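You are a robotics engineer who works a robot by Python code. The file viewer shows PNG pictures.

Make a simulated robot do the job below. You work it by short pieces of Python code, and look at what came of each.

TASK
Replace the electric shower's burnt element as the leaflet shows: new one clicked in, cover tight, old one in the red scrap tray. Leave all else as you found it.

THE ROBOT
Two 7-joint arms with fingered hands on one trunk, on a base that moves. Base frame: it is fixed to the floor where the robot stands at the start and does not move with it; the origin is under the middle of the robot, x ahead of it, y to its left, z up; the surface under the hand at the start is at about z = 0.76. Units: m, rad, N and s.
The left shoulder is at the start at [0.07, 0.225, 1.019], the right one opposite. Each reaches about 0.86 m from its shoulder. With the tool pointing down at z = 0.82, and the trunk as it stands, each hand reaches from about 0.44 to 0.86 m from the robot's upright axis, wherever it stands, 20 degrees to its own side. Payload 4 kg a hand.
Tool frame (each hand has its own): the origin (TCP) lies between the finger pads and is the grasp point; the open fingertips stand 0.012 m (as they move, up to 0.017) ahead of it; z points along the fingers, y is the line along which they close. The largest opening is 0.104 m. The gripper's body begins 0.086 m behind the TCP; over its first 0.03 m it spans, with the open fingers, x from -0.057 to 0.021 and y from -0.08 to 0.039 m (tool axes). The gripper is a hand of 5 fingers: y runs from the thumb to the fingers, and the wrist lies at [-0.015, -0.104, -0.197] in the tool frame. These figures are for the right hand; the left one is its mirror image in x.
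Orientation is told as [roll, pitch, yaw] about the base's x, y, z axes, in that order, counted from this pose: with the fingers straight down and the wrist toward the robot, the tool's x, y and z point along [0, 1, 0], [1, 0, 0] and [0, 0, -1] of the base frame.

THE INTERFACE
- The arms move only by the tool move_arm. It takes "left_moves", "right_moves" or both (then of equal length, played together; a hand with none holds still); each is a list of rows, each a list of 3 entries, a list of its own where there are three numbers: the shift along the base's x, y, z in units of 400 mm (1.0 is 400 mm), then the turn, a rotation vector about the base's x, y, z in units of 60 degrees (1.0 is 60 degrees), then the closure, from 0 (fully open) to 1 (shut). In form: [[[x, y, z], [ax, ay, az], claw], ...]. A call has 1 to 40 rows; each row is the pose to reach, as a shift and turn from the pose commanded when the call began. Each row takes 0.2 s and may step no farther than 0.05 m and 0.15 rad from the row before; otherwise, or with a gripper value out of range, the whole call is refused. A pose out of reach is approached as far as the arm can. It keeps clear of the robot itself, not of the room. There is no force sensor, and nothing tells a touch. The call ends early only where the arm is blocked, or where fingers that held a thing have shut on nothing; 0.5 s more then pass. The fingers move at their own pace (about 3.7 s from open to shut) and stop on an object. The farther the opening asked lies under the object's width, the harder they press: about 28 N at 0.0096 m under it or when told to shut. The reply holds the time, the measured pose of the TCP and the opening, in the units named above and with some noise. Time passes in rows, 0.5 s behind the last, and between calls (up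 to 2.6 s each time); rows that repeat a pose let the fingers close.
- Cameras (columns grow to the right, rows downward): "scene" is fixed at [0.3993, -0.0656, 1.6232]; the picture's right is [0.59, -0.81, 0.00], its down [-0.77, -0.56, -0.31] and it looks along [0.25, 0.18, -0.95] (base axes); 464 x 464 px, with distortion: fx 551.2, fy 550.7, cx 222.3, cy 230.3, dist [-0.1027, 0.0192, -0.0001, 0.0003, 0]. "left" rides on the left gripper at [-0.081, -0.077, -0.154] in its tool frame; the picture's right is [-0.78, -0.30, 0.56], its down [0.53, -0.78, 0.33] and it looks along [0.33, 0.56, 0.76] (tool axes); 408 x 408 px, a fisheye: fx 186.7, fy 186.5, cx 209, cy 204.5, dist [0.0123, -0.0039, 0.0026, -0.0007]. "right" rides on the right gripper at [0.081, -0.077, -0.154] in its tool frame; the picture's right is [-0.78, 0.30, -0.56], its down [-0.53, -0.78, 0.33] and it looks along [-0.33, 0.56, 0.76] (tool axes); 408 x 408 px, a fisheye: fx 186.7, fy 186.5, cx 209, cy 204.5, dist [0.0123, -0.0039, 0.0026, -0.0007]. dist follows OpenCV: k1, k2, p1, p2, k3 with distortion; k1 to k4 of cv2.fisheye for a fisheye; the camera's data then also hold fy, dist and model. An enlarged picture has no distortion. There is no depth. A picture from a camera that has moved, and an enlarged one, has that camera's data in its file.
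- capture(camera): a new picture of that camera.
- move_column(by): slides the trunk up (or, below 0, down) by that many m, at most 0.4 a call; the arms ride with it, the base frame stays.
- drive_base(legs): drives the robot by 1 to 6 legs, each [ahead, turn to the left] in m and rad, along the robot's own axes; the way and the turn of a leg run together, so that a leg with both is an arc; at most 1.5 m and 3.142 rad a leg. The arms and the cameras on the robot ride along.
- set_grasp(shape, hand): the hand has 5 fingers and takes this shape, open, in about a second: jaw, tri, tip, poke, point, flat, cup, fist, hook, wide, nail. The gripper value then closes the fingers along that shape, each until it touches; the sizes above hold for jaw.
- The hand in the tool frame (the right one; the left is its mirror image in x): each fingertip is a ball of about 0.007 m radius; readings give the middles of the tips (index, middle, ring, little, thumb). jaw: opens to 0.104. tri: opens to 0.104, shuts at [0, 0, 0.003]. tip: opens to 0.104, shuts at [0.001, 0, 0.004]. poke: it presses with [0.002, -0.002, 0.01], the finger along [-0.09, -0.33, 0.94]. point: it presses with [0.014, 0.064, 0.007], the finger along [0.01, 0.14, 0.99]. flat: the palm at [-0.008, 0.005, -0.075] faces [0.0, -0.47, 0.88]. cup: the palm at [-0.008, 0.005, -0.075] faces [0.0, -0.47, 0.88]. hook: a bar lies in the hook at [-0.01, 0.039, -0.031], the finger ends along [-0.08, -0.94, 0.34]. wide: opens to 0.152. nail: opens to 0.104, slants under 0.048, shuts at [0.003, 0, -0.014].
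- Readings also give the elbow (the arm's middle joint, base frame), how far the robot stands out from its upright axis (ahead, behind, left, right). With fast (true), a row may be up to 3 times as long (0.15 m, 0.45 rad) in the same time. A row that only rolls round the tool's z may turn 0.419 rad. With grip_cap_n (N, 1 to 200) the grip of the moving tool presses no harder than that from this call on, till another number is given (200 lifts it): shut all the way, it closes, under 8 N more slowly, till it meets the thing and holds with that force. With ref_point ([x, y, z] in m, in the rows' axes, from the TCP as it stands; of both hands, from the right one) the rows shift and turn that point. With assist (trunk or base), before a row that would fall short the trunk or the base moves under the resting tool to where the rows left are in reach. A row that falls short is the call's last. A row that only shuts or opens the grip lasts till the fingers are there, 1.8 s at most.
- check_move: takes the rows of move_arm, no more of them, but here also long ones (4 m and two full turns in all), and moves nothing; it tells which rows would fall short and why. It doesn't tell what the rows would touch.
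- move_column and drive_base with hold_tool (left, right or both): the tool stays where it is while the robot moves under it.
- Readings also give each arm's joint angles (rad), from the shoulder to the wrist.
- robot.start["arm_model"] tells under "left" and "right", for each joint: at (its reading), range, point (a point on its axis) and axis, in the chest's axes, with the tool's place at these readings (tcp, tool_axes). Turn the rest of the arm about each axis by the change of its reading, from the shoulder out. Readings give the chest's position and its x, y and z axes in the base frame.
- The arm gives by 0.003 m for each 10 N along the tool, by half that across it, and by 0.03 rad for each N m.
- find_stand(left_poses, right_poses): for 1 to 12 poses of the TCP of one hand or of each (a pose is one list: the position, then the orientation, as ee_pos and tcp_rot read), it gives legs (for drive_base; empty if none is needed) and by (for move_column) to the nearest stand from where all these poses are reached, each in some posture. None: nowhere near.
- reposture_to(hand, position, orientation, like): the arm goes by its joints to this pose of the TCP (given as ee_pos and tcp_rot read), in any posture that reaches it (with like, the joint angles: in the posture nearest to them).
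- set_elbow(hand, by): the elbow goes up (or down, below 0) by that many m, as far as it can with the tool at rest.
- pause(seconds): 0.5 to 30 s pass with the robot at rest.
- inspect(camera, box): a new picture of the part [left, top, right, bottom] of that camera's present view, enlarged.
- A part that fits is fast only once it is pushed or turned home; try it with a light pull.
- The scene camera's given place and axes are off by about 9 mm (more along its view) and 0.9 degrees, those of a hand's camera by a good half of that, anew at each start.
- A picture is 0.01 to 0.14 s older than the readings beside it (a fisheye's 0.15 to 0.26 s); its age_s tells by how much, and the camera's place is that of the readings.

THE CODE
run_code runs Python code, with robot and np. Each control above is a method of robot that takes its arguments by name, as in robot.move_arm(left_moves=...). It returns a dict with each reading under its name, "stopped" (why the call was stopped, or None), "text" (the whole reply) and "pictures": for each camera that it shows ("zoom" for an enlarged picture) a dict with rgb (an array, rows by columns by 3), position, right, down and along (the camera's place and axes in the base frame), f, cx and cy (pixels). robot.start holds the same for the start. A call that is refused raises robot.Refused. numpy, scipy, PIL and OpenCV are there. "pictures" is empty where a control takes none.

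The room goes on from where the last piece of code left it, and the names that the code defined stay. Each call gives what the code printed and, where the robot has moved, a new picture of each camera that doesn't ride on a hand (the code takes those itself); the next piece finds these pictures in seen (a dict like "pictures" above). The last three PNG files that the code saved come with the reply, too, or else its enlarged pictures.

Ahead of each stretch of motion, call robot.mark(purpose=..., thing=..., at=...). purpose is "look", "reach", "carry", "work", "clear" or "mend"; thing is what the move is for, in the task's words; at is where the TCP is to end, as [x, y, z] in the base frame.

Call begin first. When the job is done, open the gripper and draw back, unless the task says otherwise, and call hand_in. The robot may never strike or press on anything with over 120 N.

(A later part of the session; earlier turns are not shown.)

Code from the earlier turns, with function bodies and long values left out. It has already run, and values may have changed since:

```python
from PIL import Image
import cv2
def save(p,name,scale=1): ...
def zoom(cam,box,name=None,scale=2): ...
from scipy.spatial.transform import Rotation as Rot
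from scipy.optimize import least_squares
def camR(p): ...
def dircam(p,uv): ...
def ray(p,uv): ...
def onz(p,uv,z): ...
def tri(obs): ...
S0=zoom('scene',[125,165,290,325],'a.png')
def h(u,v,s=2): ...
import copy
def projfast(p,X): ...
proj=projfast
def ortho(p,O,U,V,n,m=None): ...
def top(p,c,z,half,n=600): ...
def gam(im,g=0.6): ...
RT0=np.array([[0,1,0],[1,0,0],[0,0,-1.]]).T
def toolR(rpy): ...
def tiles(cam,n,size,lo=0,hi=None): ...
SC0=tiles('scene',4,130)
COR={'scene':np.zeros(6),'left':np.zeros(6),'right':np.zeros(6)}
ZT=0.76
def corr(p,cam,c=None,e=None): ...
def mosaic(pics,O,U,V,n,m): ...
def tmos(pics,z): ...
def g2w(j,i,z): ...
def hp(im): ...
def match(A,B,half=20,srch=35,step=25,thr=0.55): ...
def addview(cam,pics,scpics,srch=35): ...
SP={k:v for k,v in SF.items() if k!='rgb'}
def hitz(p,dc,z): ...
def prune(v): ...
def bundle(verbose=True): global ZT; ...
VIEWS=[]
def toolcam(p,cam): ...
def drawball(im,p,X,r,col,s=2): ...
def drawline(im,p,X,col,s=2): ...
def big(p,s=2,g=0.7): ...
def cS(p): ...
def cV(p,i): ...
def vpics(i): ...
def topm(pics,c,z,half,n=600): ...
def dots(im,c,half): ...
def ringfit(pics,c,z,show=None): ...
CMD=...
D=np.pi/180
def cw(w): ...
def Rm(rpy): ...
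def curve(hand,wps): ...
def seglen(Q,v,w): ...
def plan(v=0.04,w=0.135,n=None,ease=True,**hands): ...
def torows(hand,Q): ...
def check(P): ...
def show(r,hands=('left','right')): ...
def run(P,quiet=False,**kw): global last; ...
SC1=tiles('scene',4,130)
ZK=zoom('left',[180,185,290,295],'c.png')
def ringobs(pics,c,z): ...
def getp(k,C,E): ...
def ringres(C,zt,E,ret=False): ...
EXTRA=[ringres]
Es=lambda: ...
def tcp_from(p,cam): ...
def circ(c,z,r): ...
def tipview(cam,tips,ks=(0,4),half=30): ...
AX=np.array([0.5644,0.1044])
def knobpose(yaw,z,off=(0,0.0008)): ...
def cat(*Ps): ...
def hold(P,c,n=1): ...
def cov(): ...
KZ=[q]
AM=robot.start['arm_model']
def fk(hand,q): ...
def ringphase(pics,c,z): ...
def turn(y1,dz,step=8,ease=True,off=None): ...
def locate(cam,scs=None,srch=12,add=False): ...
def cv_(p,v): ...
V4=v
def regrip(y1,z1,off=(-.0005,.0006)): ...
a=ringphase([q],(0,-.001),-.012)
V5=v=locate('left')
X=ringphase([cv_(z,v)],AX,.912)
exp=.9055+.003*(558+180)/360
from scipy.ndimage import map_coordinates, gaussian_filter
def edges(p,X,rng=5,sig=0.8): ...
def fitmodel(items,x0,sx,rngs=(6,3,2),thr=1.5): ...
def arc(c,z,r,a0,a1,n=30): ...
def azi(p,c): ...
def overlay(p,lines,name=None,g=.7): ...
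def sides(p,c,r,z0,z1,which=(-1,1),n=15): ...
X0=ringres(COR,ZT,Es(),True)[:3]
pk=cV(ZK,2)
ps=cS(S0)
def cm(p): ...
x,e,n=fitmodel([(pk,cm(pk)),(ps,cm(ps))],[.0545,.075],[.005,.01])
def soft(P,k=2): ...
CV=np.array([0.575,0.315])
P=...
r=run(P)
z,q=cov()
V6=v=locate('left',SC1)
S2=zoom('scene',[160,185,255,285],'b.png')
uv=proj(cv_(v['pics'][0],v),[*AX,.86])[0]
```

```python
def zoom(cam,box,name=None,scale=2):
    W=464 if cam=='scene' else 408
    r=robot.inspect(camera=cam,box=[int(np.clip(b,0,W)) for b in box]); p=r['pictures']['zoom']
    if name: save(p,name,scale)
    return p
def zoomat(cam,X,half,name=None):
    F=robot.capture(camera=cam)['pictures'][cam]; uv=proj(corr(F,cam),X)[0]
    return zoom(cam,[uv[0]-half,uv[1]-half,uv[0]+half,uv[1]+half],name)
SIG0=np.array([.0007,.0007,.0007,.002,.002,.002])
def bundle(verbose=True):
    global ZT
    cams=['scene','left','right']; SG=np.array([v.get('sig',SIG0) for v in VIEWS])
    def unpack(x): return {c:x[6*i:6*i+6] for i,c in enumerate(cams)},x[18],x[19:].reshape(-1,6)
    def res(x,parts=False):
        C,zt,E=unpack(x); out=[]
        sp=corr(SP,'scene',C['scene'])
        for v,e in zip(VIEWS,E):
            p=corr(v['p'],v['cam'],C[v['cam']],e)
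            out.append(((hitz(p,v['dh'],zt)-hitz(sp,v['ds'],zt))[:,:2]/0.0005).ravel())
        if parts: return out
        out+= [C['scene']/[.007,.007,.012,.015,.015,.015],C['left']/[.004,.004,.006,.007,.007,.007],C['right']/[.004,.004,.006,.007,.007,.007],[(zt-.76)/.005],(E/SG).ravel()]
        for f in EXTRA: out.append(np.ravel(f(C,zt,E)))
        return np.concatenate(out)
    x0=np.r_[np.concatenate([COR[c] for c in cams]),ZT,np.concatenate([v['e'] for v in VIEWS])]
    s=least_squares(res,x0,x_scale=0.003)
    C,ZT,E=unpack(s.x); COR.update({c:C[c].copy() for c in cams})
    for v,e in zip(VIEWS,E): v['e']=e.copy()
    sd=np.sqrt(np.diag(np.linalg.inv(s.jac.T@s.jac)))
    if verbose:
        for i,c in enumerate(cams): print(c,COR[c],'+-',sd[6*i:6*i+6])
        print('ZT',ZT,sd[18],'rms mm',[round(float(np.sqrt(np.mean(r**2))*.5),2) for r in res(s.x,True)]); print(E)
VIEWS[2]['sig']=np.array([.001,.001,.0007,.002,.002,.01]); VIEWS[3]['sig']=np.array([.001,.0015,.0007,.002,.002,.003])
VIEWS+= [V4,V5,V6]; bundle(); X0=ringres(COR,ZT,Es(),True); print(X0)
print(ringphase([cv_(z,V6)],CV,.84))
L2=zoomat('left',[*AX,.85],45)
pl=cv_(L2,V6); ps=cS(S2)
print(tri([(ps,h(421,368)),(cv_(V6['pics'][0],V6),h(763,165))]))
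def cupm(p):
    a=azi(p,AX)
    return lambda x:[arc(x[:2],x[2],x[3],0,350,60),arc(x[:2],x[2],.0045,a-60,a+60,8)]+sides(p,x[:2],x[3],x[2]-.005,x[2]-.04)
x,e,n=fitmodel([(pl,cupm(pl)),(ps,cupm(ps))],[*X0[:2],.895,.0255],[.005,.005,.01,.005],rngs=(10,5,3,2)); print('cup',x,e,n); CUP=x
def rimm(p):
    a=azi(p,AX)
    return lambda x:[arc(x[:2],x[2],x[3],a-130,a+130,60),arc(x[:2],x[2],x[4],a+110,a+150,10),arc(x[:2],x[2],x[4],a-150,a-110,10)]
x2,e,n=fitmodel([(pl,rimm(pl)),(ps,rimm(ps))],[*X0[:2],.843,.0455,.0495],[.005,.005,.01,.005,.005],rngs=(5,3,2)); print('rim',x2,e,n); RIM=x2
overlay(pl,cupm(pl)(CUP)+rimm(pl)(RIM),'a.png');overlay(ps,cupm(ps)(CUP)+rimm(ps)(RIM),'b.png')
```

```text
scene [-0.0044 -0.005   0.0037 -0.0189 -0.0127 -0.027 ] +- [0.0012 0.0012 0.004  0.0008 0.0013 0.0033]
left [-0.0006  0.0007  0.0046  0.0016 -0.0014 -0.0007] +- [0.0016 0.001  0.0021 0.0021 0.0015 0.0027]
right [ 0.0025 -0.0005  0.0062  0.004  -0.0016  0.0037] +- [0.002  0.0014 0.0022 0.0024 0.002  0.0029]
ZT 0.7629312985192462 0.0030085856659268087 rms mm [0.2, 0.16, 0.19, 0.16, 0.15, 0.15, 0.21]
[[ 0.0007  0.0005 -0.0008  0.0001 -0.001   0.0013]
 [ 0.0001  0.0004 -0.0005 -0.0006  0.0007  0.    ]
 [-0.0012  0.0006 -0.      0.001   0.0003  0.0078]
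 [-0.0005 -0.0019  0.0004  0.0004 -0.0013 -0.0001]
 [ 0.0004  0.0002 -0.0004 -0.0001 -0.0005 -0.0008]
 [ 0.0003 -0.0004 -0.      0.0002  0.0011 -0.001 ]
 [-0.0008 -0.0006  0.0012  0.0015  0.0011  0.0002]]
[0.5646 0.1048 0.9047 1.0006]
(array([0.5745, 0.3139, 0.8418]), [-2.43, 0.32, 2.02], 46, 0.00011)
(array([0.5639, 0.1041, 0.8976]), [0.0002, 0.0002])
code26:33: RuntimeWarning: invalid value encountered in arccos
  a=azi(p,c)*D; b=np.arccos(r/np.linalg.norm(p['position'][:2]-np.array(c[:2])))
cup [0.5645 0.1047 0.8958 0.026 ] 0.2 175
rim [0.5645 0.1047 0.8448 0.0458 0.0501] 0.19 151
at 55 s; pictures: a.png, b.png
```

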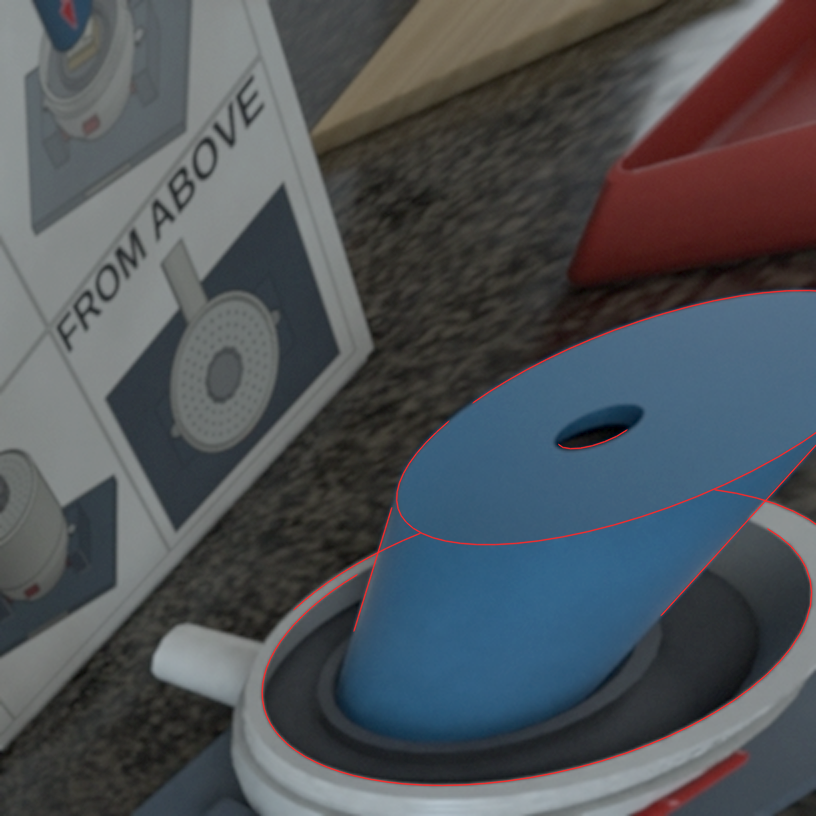

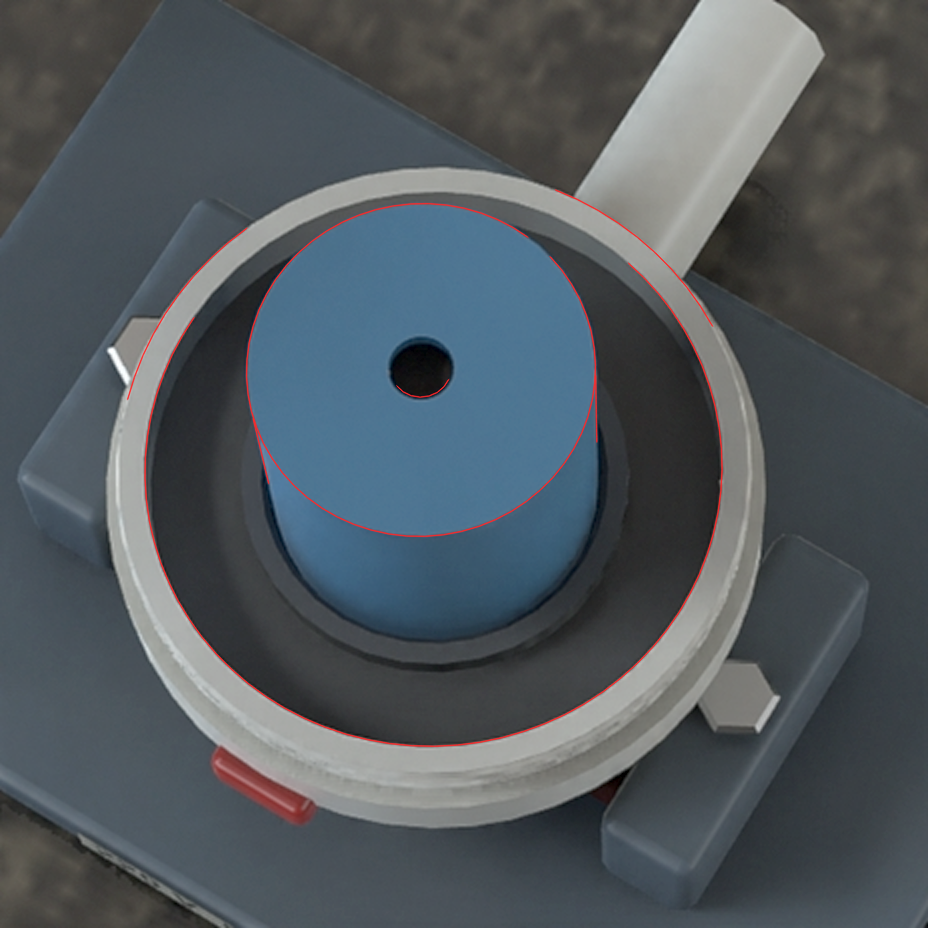

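```python
def ringphase(pics,c,z):
    x,n,sd=ringfit(pics,c,z); P=dots(topm(pics,c,z,.06),c,.06)-x[:2]; r=np.linalg.norm(P,axis=1)/x[2]; a=np.arctan2(P[:,1],P[:,0]); out=[]
    for R_,N in ((.026,20),(.034,26),(.042,32)):
        ok=np.abs(r-R_)<.0008; m=np.exp(1j*N*a[ok]).mean(); out.append(round(float(np.angle(m)/N/D),2))
    p=pics[0]; X=p['position']+(np.array([x[0],x[1],z])-p['position'])/x[2]
    return X,out,n,round(sd,5)
X0=X0[:3]; pk=cV(ZK,2); ps=cS(S0)
x,e,n=fitmodel([(pk,cm(pk)),(ps,cm(ps))],[.055,.0755],[.005,.01]); COV_R,COV_H=x
top_=ringphase([cv_(z,V6)],CV,.84)[0]; gap=top_[2]-COV_H-ZT; print(x,top_,'gap',gap)
AX=np.array([0.5645,0.1047])
s=CMD['left']; dz=min(max(gap,0),.004)+.001
P={'left':np.array([np.r_[s['p']-[0,0,dz*u],s['rpy'],1] for u in (.7,1)])}
robot.mark(purpose='carry',thing="shower cover",at=list(map(float,P['left'][-1,:3])))
r=run(P); z,q=cov(); print(ringphase([q],(0,-.001),-.013)); V7=locate('left',SC1); print(ringphase([cv_(z,V7)],CV,.84))
s=CMD['left']; P0={'left':np.array([np.r_[s['p'],s['rpy'],cw(.06)]])}
c0=s['c']; s['c']=cw(.06)
P1=plan(v=.035,left=[([CV[0],CV[1]-.002,.89],-5,cw(.065)),([.571,.24,.935],-15,cw(.075)),([AX[0],AX[1]+.015,.935],-28,cw(.078)),([*AX,.915],-30,None)])
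s['c']=c0; P=soft(cat(P0,P1)); assert 'every row' in check(P)
robot.mark(purpose='reach',thing="blue cup over the element",at=[*map(float,AX),0.882])
r=run(P)
V8=v=locate('left',SC0); z=zoomat('left',[*AX,.87],60); pl=cv_(z,v)
x,e,n=fitmodel([(pl,lambda x:cupm(pl)([x[0],x[1],x[2],.026]))],CUP[:3],[.005]*3); print(x,e,n)
overlay(pl,cupm(pl)(CUP),'a.png'); S3=zoomat('scene',[*CV,.82],55,'b.png'); print(ringphase([cS(S3)],CV,.838),ringfit([cS(S3)],CV,.8385))
```

```text
[0.055 0.076] [0.5751 0.3144 0.8406] gap 0.0017428099888788795
t 55.1 stopped None chest [0.0009, -0.0005, 1.0189]
left [0.5763, 0.3153, 0.8497] [-0.002, 0.002, -0.083] w 0.0245 err mm [1.3 0.3 0. ] rot err [-0.002  0.002  0.004] q [2.091, 1.101, -2.14, 1.841, 1.337, -0.902, 0.756] elbow [0.2163, 0.5127, 1.0902]
   tips [[-0.0099, 0.0223, 0.0034], [0.0083, 0.0206, 0.0033], [0.0256, -0.0043, -0.0665], [0.0366, -0.005, -0.0706], [0.0024, -0.023, 0.0031]]
left joints allow a turn about the tool's z of [2.967, -2.793]
(array([ 0.0001, -0.0003, -0.0137]), [-0.19, 2.62, 4.33], 47, 0.00016)
left view 7 matches 63 median shift [-0.0004  0.0002  0.    ]
  seen TCP [0.5754 0.3146 0.8511] minus cmd mm [ 0.4 -0.4  1.4] rot err [-0.0004  0.0009  0.0032] n 60 e [-0.0006 -0.0001  0.0007  0.0013  0.0001 -0.0001]
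(array([0.5755, 0.3143, 0.8374]), [-5.01, -2.2, -0.48], 47, 0.00016)
t 58.7 stopped None chest [-0.0005, 0.0005, 1.0194]
left [0.5643, 0.1047, 0.9138] [0.003, 0.004, -0.527] w 0.0801 err mm [-0.2  0.  -1.2] rot err [ 0.005  0.002 -0.003] q [2.089, 0.693, -1.96, 1.812, 1.573, -0.897, 0.642] elbow [0.3024, 0.4211, 1.1441]
   tips [[-0.009, 0.0462, 0.0036], [0.0093, 0.0465, 0.0044], [0.0254, -0.0071, -0.0552], [0.0367, -0.0088, -0.0621], [0.0003, -0.0474, 0.003]]
left joints allow a turn about the tool's z of [2.269, -2.967]
left view 7 matches 163 median shift [-0.0003  0.001   0.    ]
  seen TCP [0.5646 0.1052 0.9152] minus cmd mm [0.1 0.5 0.2] rot err [0.0041 0.0022 0.0011] n 162 e [-0.0003  0.0007  0.0012 -0.0001  0.0006  0.0025]
[0.5641 0.1046 0.8963] 0.24 96
(array([0.5752, 0.3144, 0.8334]), [-7.57, -4.74, -2.98], 29, 0.00012) (array([0.5739, 0.312 , 0.9963]), 28, 7.097617450547799e-05)
at 59 s; pictures: scene, a.png, b.png
```

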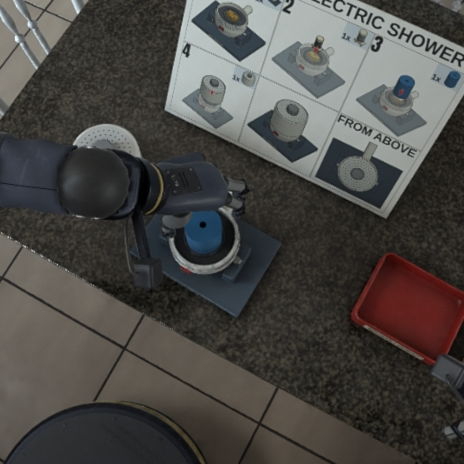

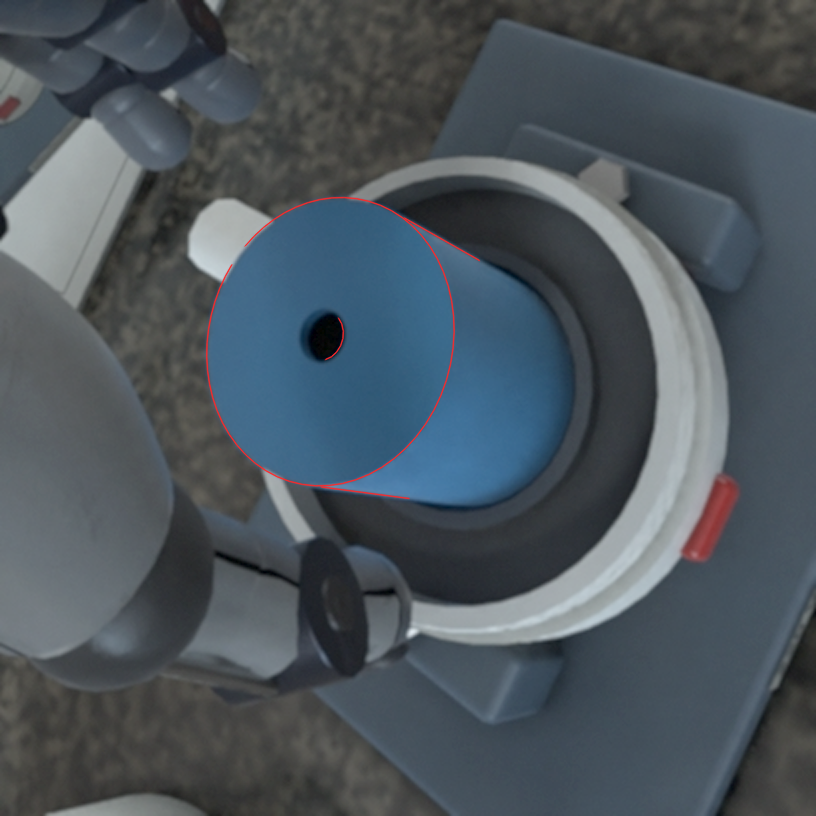

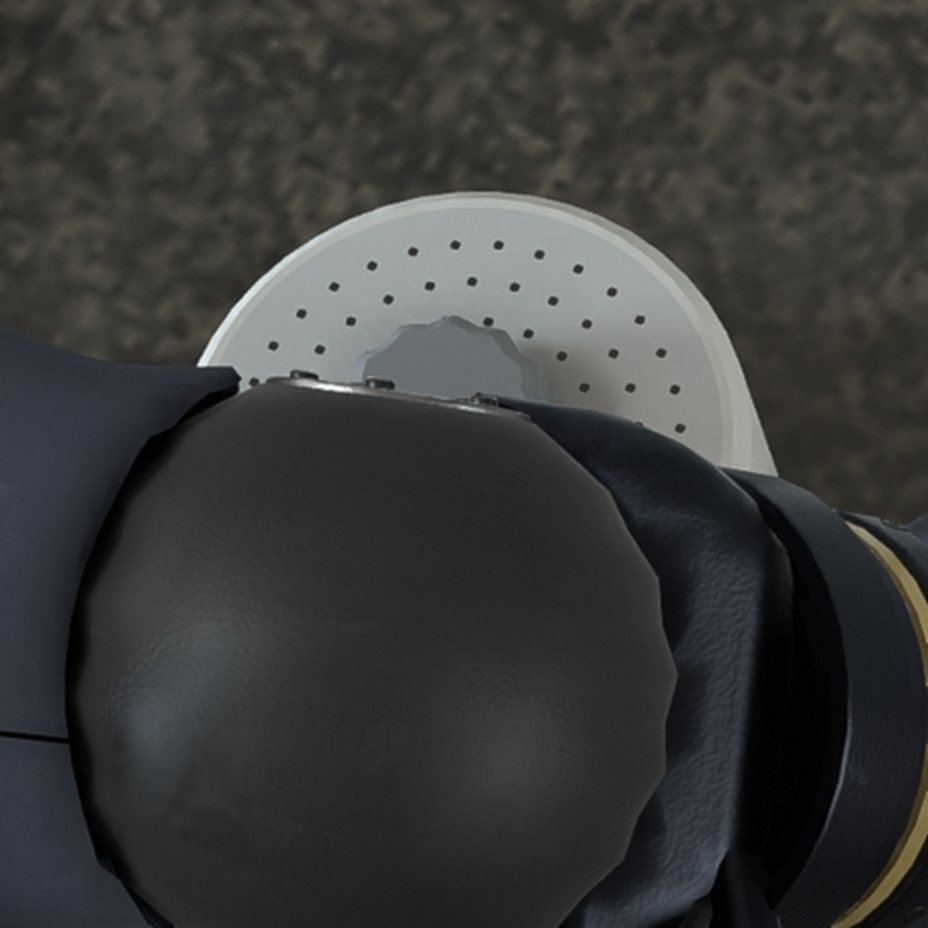

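```python
P=hold(plan(v=.02,left=[(knobpose(-30,.882,(-.0003,.0003)),None,None)]),1.0,2); assert 'every row' in check(P)
robot.mark(purpose='reach',thing="blue cup over the element",at=list(map(float,P['left'][-1,:3])))
r=run(P,grip_cap_n=16)
def inhand(z,cam):
    p=corr(toolcam(z,cam),cam); q=dict(p); q['position']=RT0@p['position']
    for k in ('right','down','along'): q[k]=RT0@p[k]
    return q
CUPSEAT=copy.deepcopy(CMD['left'])
V9=v=locate('left',SC0); ZC0=zoom('left',[170,185,280,295],'a.png')
assert r['left_width']>.04
P=plan(v=.012,left=[(CMD['left']['p']+[0,0,.08],None,None)]); assert 'every row' in check(P)
robot.mark(purpose='carry',thing="blue cup (lift off and hold aside)",at=list(map(float,P['left'][-1,:3])))
r=run(P)
ZC1=zoom('left',[170,185,280,295],'b.png')
```

```text
t 62.3 stopped None chest [-0.0004, 0.0005, 1.0196]
left [0.5644, 0.1051, 0.8816] [0.002, 0.004, -0.523] w 0.0418 err mm [ 0.  -0.  -0.4] rot err [0.004 0.002 0.001] q [2.044, 0.695, -1.998, 1.838, 1.487, -0.841, 0.698] elbow [0.309, 0.4228, 1.1348]
   tips [[-0.0083, 0.026, 0.0038], [0.0083, 0.0259, 0.0037], [0.0252, -0.0075, -0.0615], [0.0362, -0.0078, -0.0679], [0.0002, -0.0343, 0.0032]]
left joints allow a turn about the tool's z of [2.967, -2.967]
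left view 7 matches 147 median shift [-0.0004 -0.0006  0.    ]
  seen TCP [0.565  0.1043 0.8816] minus cmd mm [ 0.6 -0.8 -0.4] rot err [ 0.0033  0.0022 -0.0007] n 146 e [ 0.0001 -0.0011  0.0003  0.0015  0.0021 -0.0009]
t 64.6 stopped None chest [0.0005, -0.0, 1.0187]
left [0.5653, 0.1039, 0.9618] [0.002, 0.005, -0.526] w 0.0414 err mm [ 0.9 -1.2 -0.2] rot err [ 0.004  0.003 -0.002] q [2.155, 0.684, -1.911, 1.759, 1.684, -0.979, 0.571] elbow [0.2971, 0.4175, 1.1582]
   tips [[-0.0087, 0.025, 0.0039], [0.0089, 0.0249, 0.0044], [0.0245, -0.0035, -0.066], [0.0364, -0.0057, -0.0711], [0.0002, -0.0343, 0.0032]]
left joints allow a turn about the tool's z of [2.094, -2.618]
at 65 s; pictures: scene, a.png, b.png
```

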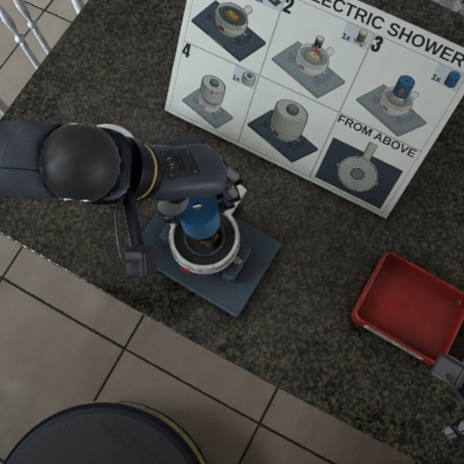

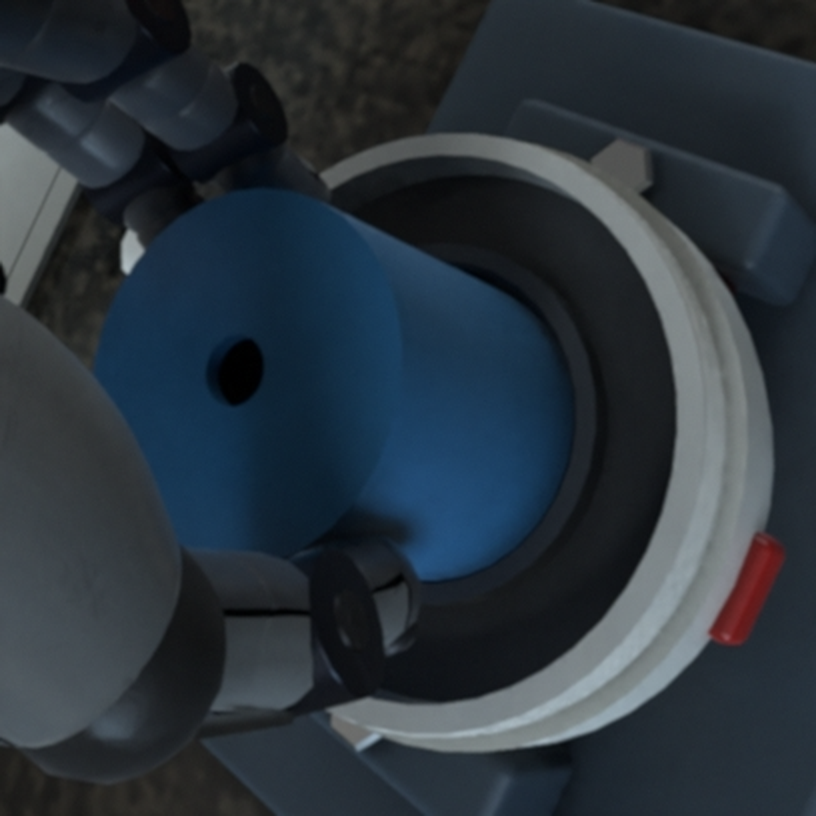

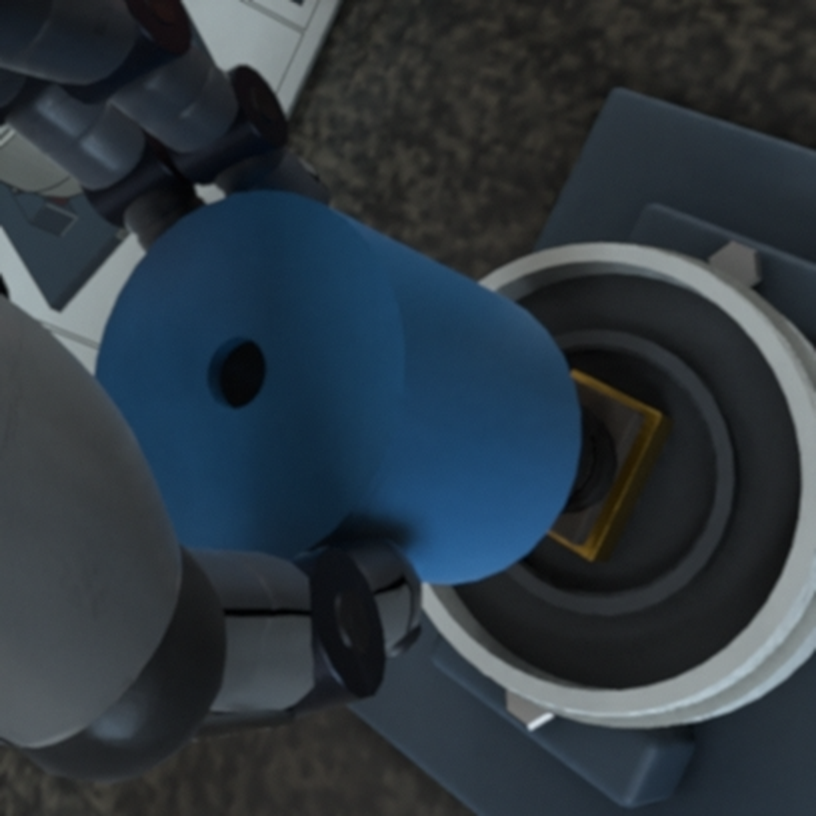

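```python
V10=v=locate('left',SC0); zl=zoomat('left',[.82,-.54,.81],22,'a.png'); pl=cv_(zl,v)
VR1=vr=locate('right',SC1); ZN=zoomat('right',[.815,-.54,.81],22,'b.png'); pr=cv_(ZN,vr); PLN=pl; PRN=pr
print(zl['f'],ZN['f'])
for yaw in (5,-15):
    R_=[[.815,-.54,.83,0,0,yaw*D],[.815,-.54,.89,0,0,yaw*D],[.5645,.1047,.875,0,0,yaw*D],[.5645,.1047,.95,0,0,yaw*D],[.68,-.21,.83,0,0,yaw*D]]
    L_=[[.5645,.1047,.92,0,0,y*D] for y in (-160,-70,20,130)]+[[.575,.315,.85,0,0,0]]
    print(robot.find_stand(right_poses=R_)['text'])
    print(robot.find_stand(left_poses=L_,right_poses=R_)['text'])
```

```text
left view 7 matches 184 median shift [ 0.0003 -0.0003  0.    ]
  seen TCP [0.5647 0.105  0.9611] minus cmd mm [ 0.4 -0.1 -0.9] rot err [ 0.0035  0.0027 -0.0005] n 182 e [ 0.0005  0.0001 -0.0012 -0.0005 -0.0011 -0.    ]
right view 7 matches 98 median shift [ 0.0008 -0.0016  0.    ]
  seen TCP [ 0.5804 -0.3203  0.9498] minus cmd mm [ 0.4 -0.3 -0.2] rot err [ 0.0005  0.0049 -0.0016] n 98 e [ 0.0005 -0.0014  0.0005 -0.0009 -0.0007  0.0003]
524.9 1522.0
legs: [[0.0, -0.321], [0.2372, 0.0], [0.0, 0.321]]
by: 0.0
legs: [[0.0, -0.321], [0.2372, 0.0], [0.0, 0.321]]
by: -0.1
legs: [[0.0, -0.321], [0.2372, 0.0], [0.0, 0.321]]
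by: 0.0
legs: [[0.0, -0.464], [0.1677, 0.0], [0.0, 0.726]]
by: 0.0
at 65 s; pictures: scene, a.png, b.png
```

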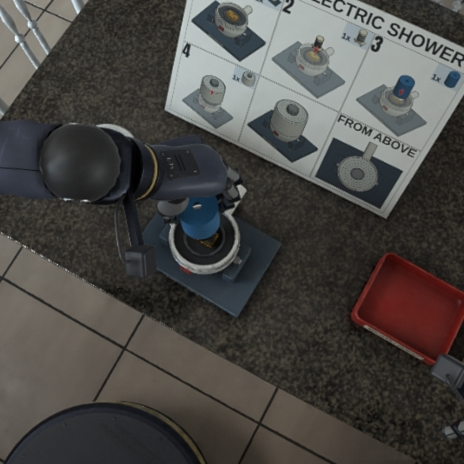

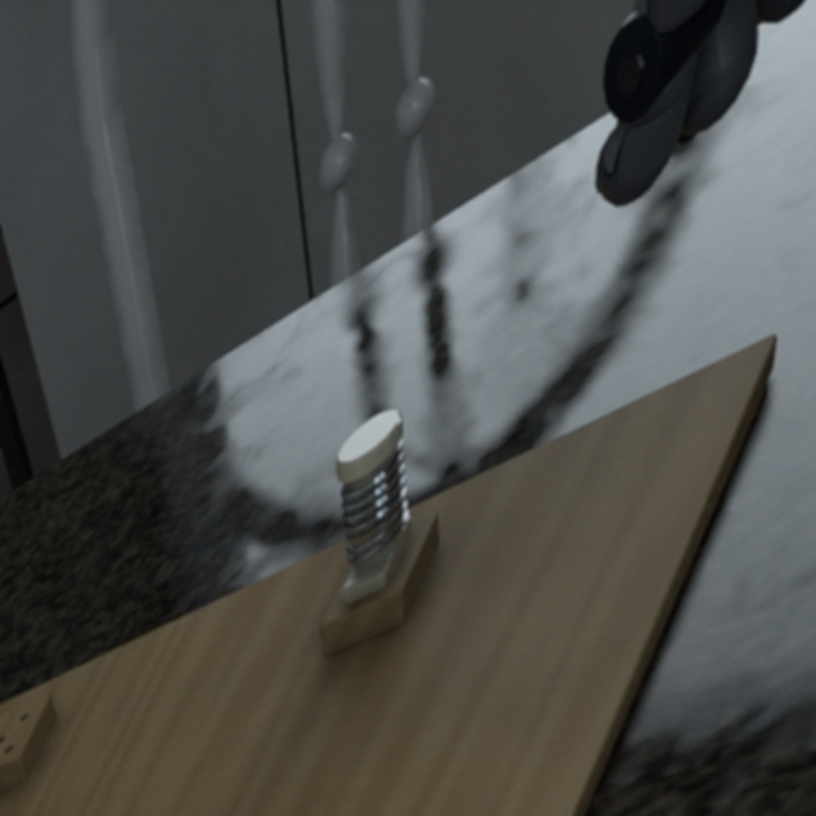

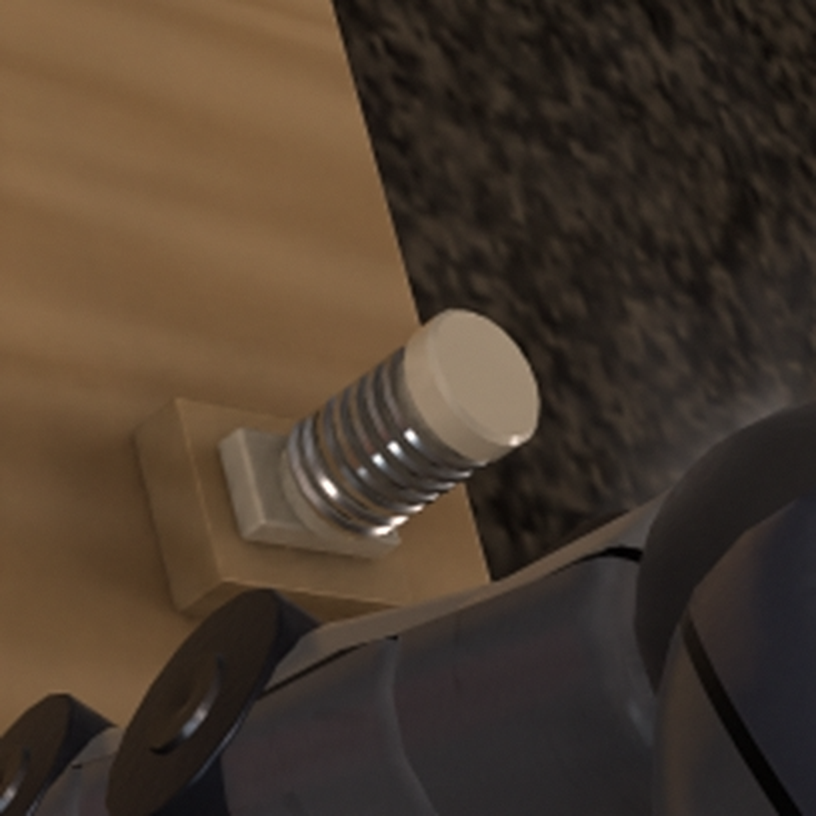

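```python
for n,a,b in (('top',(371,437),(485,378)),('FL',(321,628),(179,399)),('NL',(402,597),(221,579)),('NLb',(402,623),(181,613)),('FLb',(327,656),(137,433))):
    print(n,tri([(pl,h(*a)),(pr,h(*b))]))
print(onz(pr,[h(179,399),h(221,579),h(400,607)],.79)); print(onz(pr,[h(239,428),h(262,524),h(400,543)],.796))
def ik(hand,p,yaw,base=(0,0,0),dz=0,q0=None,tries=6):
    Rb=Rot.from_euler('z',base[2]).as_matrix(); pt=Rb.T@(np.array(p)-[base[0],base[1],1.019+dz]); Rt=Rb.T@toolR([0,0,yaw*D])
    rg=np.array(AM[hand]['range']); best=None; rs=np.random.RandomState(0)
    for k in range(tries):
        q=np.clip(np.array(q0 if q0 is not None else last[hand+'_joint angles'])+(rs.randn(7)*.6 if k else 0),rg[:,0]+.01,rg[:,1]-.01)
        def f(q):
            a,R,_=fk(hand,q); return np.r_[(a-pt)*3,Rot.from_matrix(R@Rt.T).as_rotvec()]
        s=least_squares(f,q,bounds=(rg[:,0],rg[:,1]),max_nfev=60)
        if best is None or s.cost<best.cost: best=s
        if s.cost<1e-7: break
    return round(float(np.sqrt(2*best.cost)),3),best.x.round(2)
pts=fk('right',AM['right']['at'])[2]; print(np.linalg.norm(pts[3]-pts[1]),np.linalg.norm(pts[5]-pts[3]))
for bx in (.1,.13,.16,.19):
    for yaw in (-25,5):
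        print(bx,yaw,ik('right',[.82,-.545,.83],yaw,(bx,0,0)),ik('right',[*AX,.88],yaw,(bx,0,0)))
```

```text
top (array([ 0.8137, -0.541 ,  0.8296]), [0.0004, 0.0004])
FL (array([ 0.83  , -0.5193,  0.7838]), [0.0003, 0.0003])
NL (array([ 0.7983, -0.5258,  0.7817]), [0.0007, 0.0007])
NLb (array([ 0.7974, -0.5246,  0.7727]), [0.0004, 0.0004])
FLb (array([ 0.8291, -0.5189,  0.7729]), [0.0007, 0.0007])
[[ 0.8248 -0.5134  0.79  ]
 [ 0.7925 -0.5179  0.79  ]
 [ 0.7982 -0.5578  0.79  ]]
[[ 0.8179 -0.5201  0.796 ]
 [ 0.8007 -0.5225  0.796 ]
 [ 0.806  -0.5535  0.796 ]]
0.33063420875644434 0.31072280251053347
0.1 -25 (0.052, array([ 1.15,  0.68, -0.38,  0.84,  0.53, -1.27,  0.21])) (0.0, array([ 1.69, -0.1 , -1.5 ,  1.63,  1.13, -1.96,  2.04]))
0.1 5 (0.014, array([ 1.53,  0.6 , -0.77,  0.12,  1.18, -1.1 , -0.69])) (0.0, array([ 1.45,  0.02, -1.28,  1.81,  0.84, -1.88,  1.46]))
0.13 -25 (0.018, array([ 1.09,  0.74, -0.36,  0.95,  0.56, -1.33,  0.23])) (0.0, array([ 1.73, -0.11, -1.52,  1.71,  1.2 , -1.97,  2.15]))
0.13 5 (0.0, array([ 1.34,  0.82, -0.8 ,  0.62,  1.25, -1.17, -0.43])) (0.0, array([ 1.5 ,  0.02, -1.33,  1.89,  0.91, -1.89,  1.58]))
0.16 -25 (0.004, array([ 0.99,  0.8 , -0.32,  1.1 ,  0.6 , -1.39,  0.26])) (0.0, array([ 1.82, -0.13, -1.58,  1.78,  1.33, -1.92,  2.27]))
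0.16 5 (0.0, array([ 1.32,  1.  , -1.02,  0.88,  1.43, -1.12, -0.3 ])) (0.0, array([ 1.48, -0.01, -1.32,  1.97,  0.91, -1.97,  1.65]))
0.19 -25 (0.0, array([ 0.88,  0.86, -0.26,  1.25,  0.64, -1.44,  0.3 ])) (0.0, array([ 1.79, -0.15, -1.53,  1.85,  1.34, -2.  ,  2.35]))
0.19 5 (0.0, array([ 1.26,  1.12, -1.02,  1.06,  1.46, -1.11, -0.22])) (0.0, array([ 1.55, -0.03, -1.37,  2.03,  1.  , -1.97,  1.79]))
at 65 s; pictures: none, as the robot has not moved
```

```python
P=soft(plan(v=.04,left=[([.585,.27,.962],-40,None),([.606,.40,.925],-49,None),([.61,.42,.885],-50,None)],
            right=[([.572,-.10,.955],-8,cw(.075)),([.565,.085,.94],4,cw(.052)),([*AX,.918],5,cw(.05))]))
print(len(P['left']),check(P)); assert 'every row' in check(P)
robot.mark(purpose='reach',thing="burnt element",at=[*map(float,AX),0.875])
robot.set_grasp(shape='tri',hand='right')
r=run(P)
SC2=tiles('scene',4,130)
VL=locate('left',SC2); VR=locate('right',SC1)
zl=zoomat('left',[*AX,.86],32,'a.png'); zr=zoomat('right',[*AX,.86],40,'b.png'); pl=cv_(zl,VL); pr=cv_(zr,VR)
S3=zoomat('scene',[*CV,.82],55,'c.png'); print(ringphase([cS(S3)],CV,.838),ringfit([cS(S3)],CV,.8385))
```

```text
14 every row is in reach
t 68.8 stopped None chest [0.0005, 0.0002, 1.0185]
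left [0.6103, 0.421, 0.8854] [0.002, 0.001, -0.872] w 0.0413 err mm [0.3 1.  0.4] rot err [ 0.002 -0.001  0.001] q [1.817, 1.058, -1.766, 1.108, 2.164, -1.215, -0.906] elbow [0.2467, 0.5042, 1.0583]
   tips [[-0.0087, 0.025, 0.0039], [0.0089, 0.0249, 0.0044], [0.0245, -0.0035, -0.066], [0.0364, -0.0057, -0.0711], [0.0005, -0.0345, 0.0028]]
right [0.5646, 0.1057, 0.918] [-0.001, -0.002, 0.083] w 0.0493 err mm [0.1 1.  0. ] rot err [-0.001 -0.002 -0.004] q [1.632, 0.026, -1.346, 1.443, 0.976, -1.623, 1.253] elbow [0.4032, -0.2105, 1.0436]
   tips [[0.0084, 0.0322, 0.0036], [-0.0087, 0.0322, 0.0031], [-0.0255, -0.007, -0.0554], [-0.0361, -0.0075, -0.0617], [-0.0001, -0.0328, 0.0037]]
left joints allow a turn about the tool's z of [0.698, -3.316]
right joints allow a turn about the tool's z of [1.047, -2.094]
left view 7 matches 72 median shift [ 0.0016 -0.0008  0.    ]
  seen TCP [0.6102 0.4201 0.8846] minus cmd mm [ 0.2  0.1 -0.4] rot err [-0.0003 -0.0015  0.0069] n 72 e [ 0.0008 -0.0009 -0.0013 -0.0008 -0.0003  0.0075]
right view 7 matches 143 median shift [-0.0011 -0.0012  0.    ]
  seen TCP [0.5658 0.1051 0.9172] minus cmd mm [ 1.3  0.4 -0.8] rot err [-0.0001 -0.0001 -0.0049] n 139 e [-0.0007 -0.001  -0.0006 -0.0008 -0.     -0.0011]
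(array([0.575 , 0.3141, 0.8342]), [-7.55, -4.77, -3.05], 75, 8e-05) (array([0.574 , 0.312 , 0.9944]), 75, 7.5801092820613e-05)
at 69 s; pictures: scene, a.png, b.png, c.png
```

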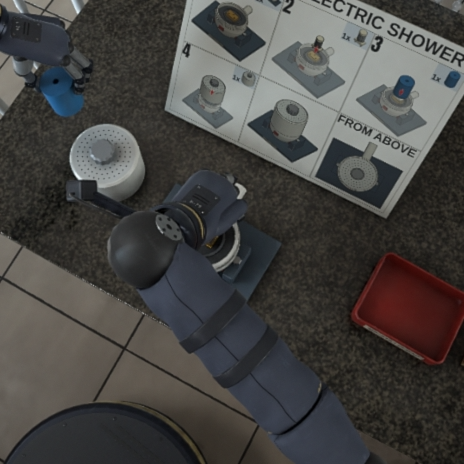

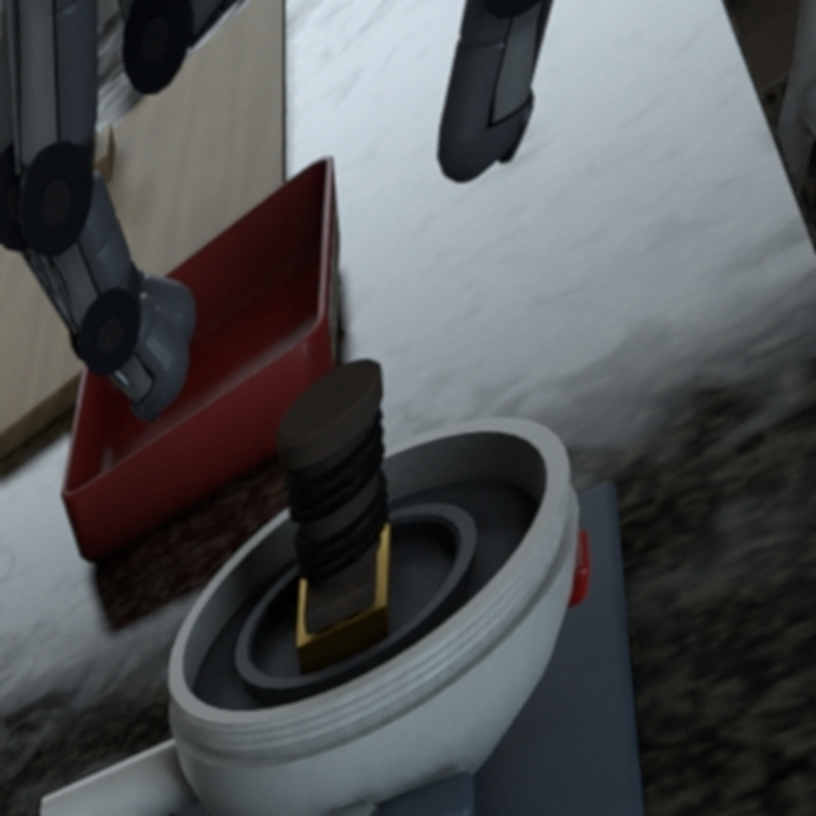

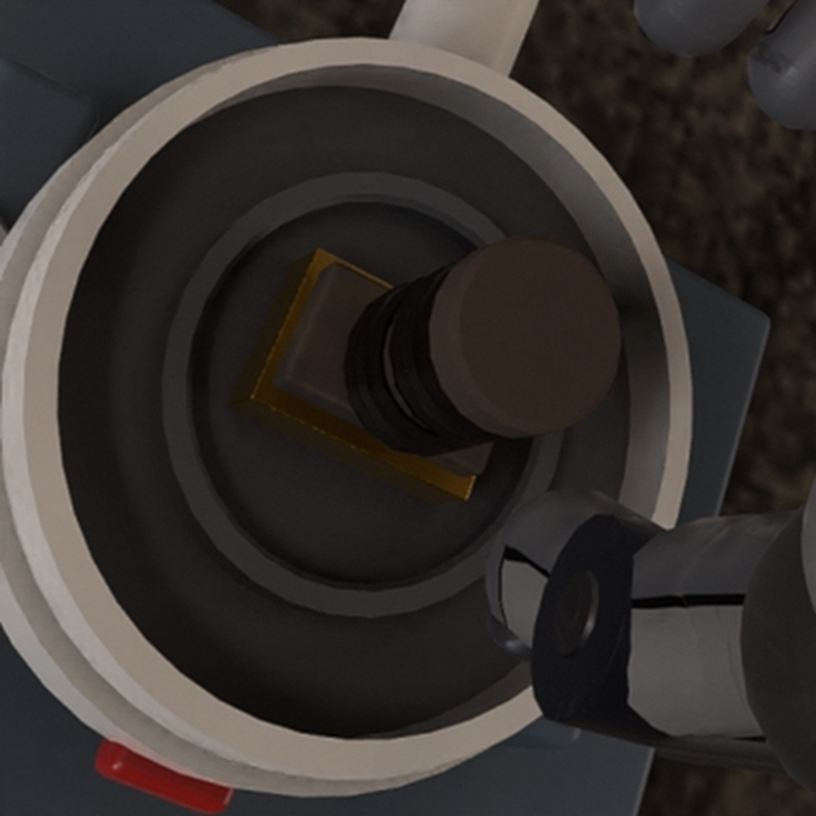

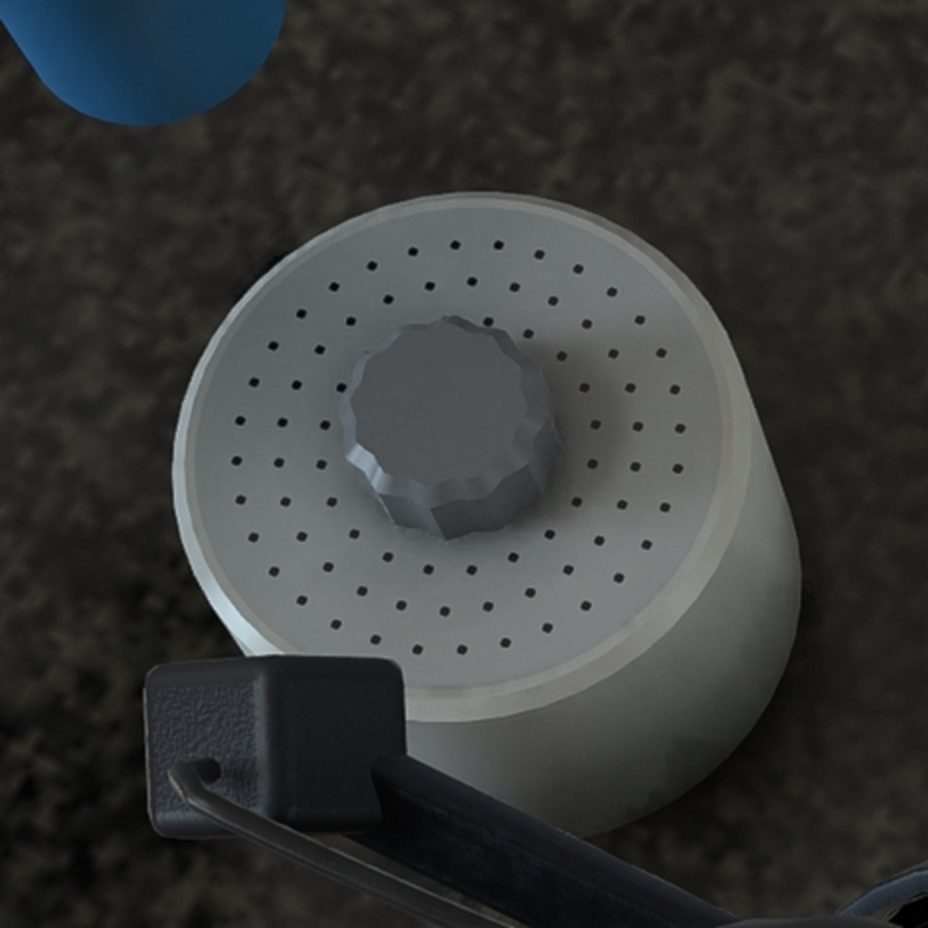

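```python
VR['sig']=np.array([.0007,.0007,.001,.002,.002,.002]); VL['sig']=np.array([.001,.001,.001,.002,.002,.004])
VIEWS+=[V9,VR1,VR,VL]; bundle(); print(ringres(COR,ZT,Es(),True))
pl=cv_(zl,VL); pr=cv_(zr,VR); ps=cS(S2)
def rim2(p,spans=((-150,150),),outer=((110,150),(-150,-110))):
    a=azi(p,AX)
    return lambda x:[arc(x[:2],x[2],x[3],a+u,a+w,int((w-u)/4)) for u,w in spans]+[arc(x[:2],x[2],x[4],a+u,a+w,int((w-u)/4)) for u,w in outer]
x,e,n=fitmodel([(pl,rim2(pl)),(pr,rim2(pr,((-170,80),),((-170,-110),))),(ps,rimm(ps))],RIM,[.005]*5,rngs=(5,3,2)); print('rim',x,e,n); RIM=x
for p,f in ((pl,rim2(pl)),(pr,rim2(pr,((-170,80),),((-170,-110),)))): print(fitmodel([(p,lambda x:f(np.r_[x,RIM[3:]]))],RIM[:3],[.005]*3))
for n,a,b in (('top',(330,402),(540,328)),('sFL',(299,642),(318,249)),('sNL',(387,600),(250,399)),('sNR',(389,523),(468,499)),('sNLb',(388,635),(229,405))):
    print(n,tri([(pl,h(*a)),(pr,h(*b))]))
def lift(p,g=.5): return gam(cv2.resize(np.asarray(p['rgb']).astype(np.uint8),None,fx=2,fy=2,interpolation=cv2.INTER_CUBIC),g)
def zavg(cam,X,half,n=6):
    z=zoomat(cam,X,half); z=dict(z); z['rgb']=np.mean([z['rgb']]+[zoomat(cam,X,half)['rgb'] for i in range(n-1)],0); return z
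ZOL=zavg('left',[*AX,.862],18); ZOR=zavg('right',[*AX,.862],24); VOL,VOR=VL,VR
overlay(cv_(ZOL,VL),[],'a.png',.5);overlay(cv_(ZOR,VR),[],'b.png',.5)
```

```text
scene [-0.005  -0.0055  0.0052 -0.0195 -0.0127 -0.0258] +- [0.0007 0.0011 0.0029 0.0006 0.0008 0.0017]
left [-0.0006  0.0005  0.0049  0.0019 -0.0008  0.0002] +- [0.0016 0.001  0.0021 0.0013 0.001  0.0015]
right [ 0.0024 -0.0001  0.0061  0.0031 -0.0009  0.0045] +- [0.0016 0.0011 0.0021 0.0014 0.0013 0.0016]
ZT 0.7635232341611691 0.002789493668718456 rms mm [0.2, 0.16, 0.19, 0.15, 0.16, 0.16, 0.21, 0.23, 0.15, 0.23, 0.13]
[[ 0.0006  0.0008 -0.0007  0.     -0.0011  0.0011]
 [ 0.0002  0.0011 -0.0005 -0.0003  0.0009  0.0002]
 [-0.0011  0.0006 -0.0001  0.0008  0.0008  0.0076]
 [-0.0007 -0.0009  0.0004  0.0009 -0.0012  0.0002]
 [ 0.0005  0.0003 -0.0004 -0.0003 -0.0004 -0.0011]
 [ 0.0003 -0.0002 -0.     -0.      0.0012 -0.0012]
 [-0.001  -0.0004  0.0014  0.0014  0.001   0.    ]
 [-0.0001 -0.0003  0.0004  0.0013  0.0019 -0.001 ]
 [ 0.0003 -0.0004  0.0004 -0.0004 -0.0006  0.0006]
 [-0.0003 -0.0006 -0.0006 -0.0006  0.0002 -0.001 ]
 [ 0.0009 -0.0009 -0.0012 -0.0011 -0.0006  0.0073]]
[0.5643 0.1051 0.905  0.9981]
rim [0.5642 0.105  0.8453 0.0457 0.0499] 0.2 252
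(array([0.5643, 0.1036, 0.8444]), 0.17, 98)
(array([0.564 , 0.105 , 0.8458]), 0.03, 80)
top (array([0.5641, 0.1047, 0.8863]), [0.0007, 0.0007])
sFL (array([0.5738, 0.1235, 0.8441]), [0.0003, 0.0003])
sNL (array([0.5516, 0.1212, 0.844 ]), [0.0, 0.0])
sNR (array([0.5558, 0.0861, 0.8427]), [0.0003, 0.0003])
sNLb (array([0.5521, 0.121 , 0.8344]), [0.0001, 0.0001])
at 69 s; pictures: a.png, b.png
```

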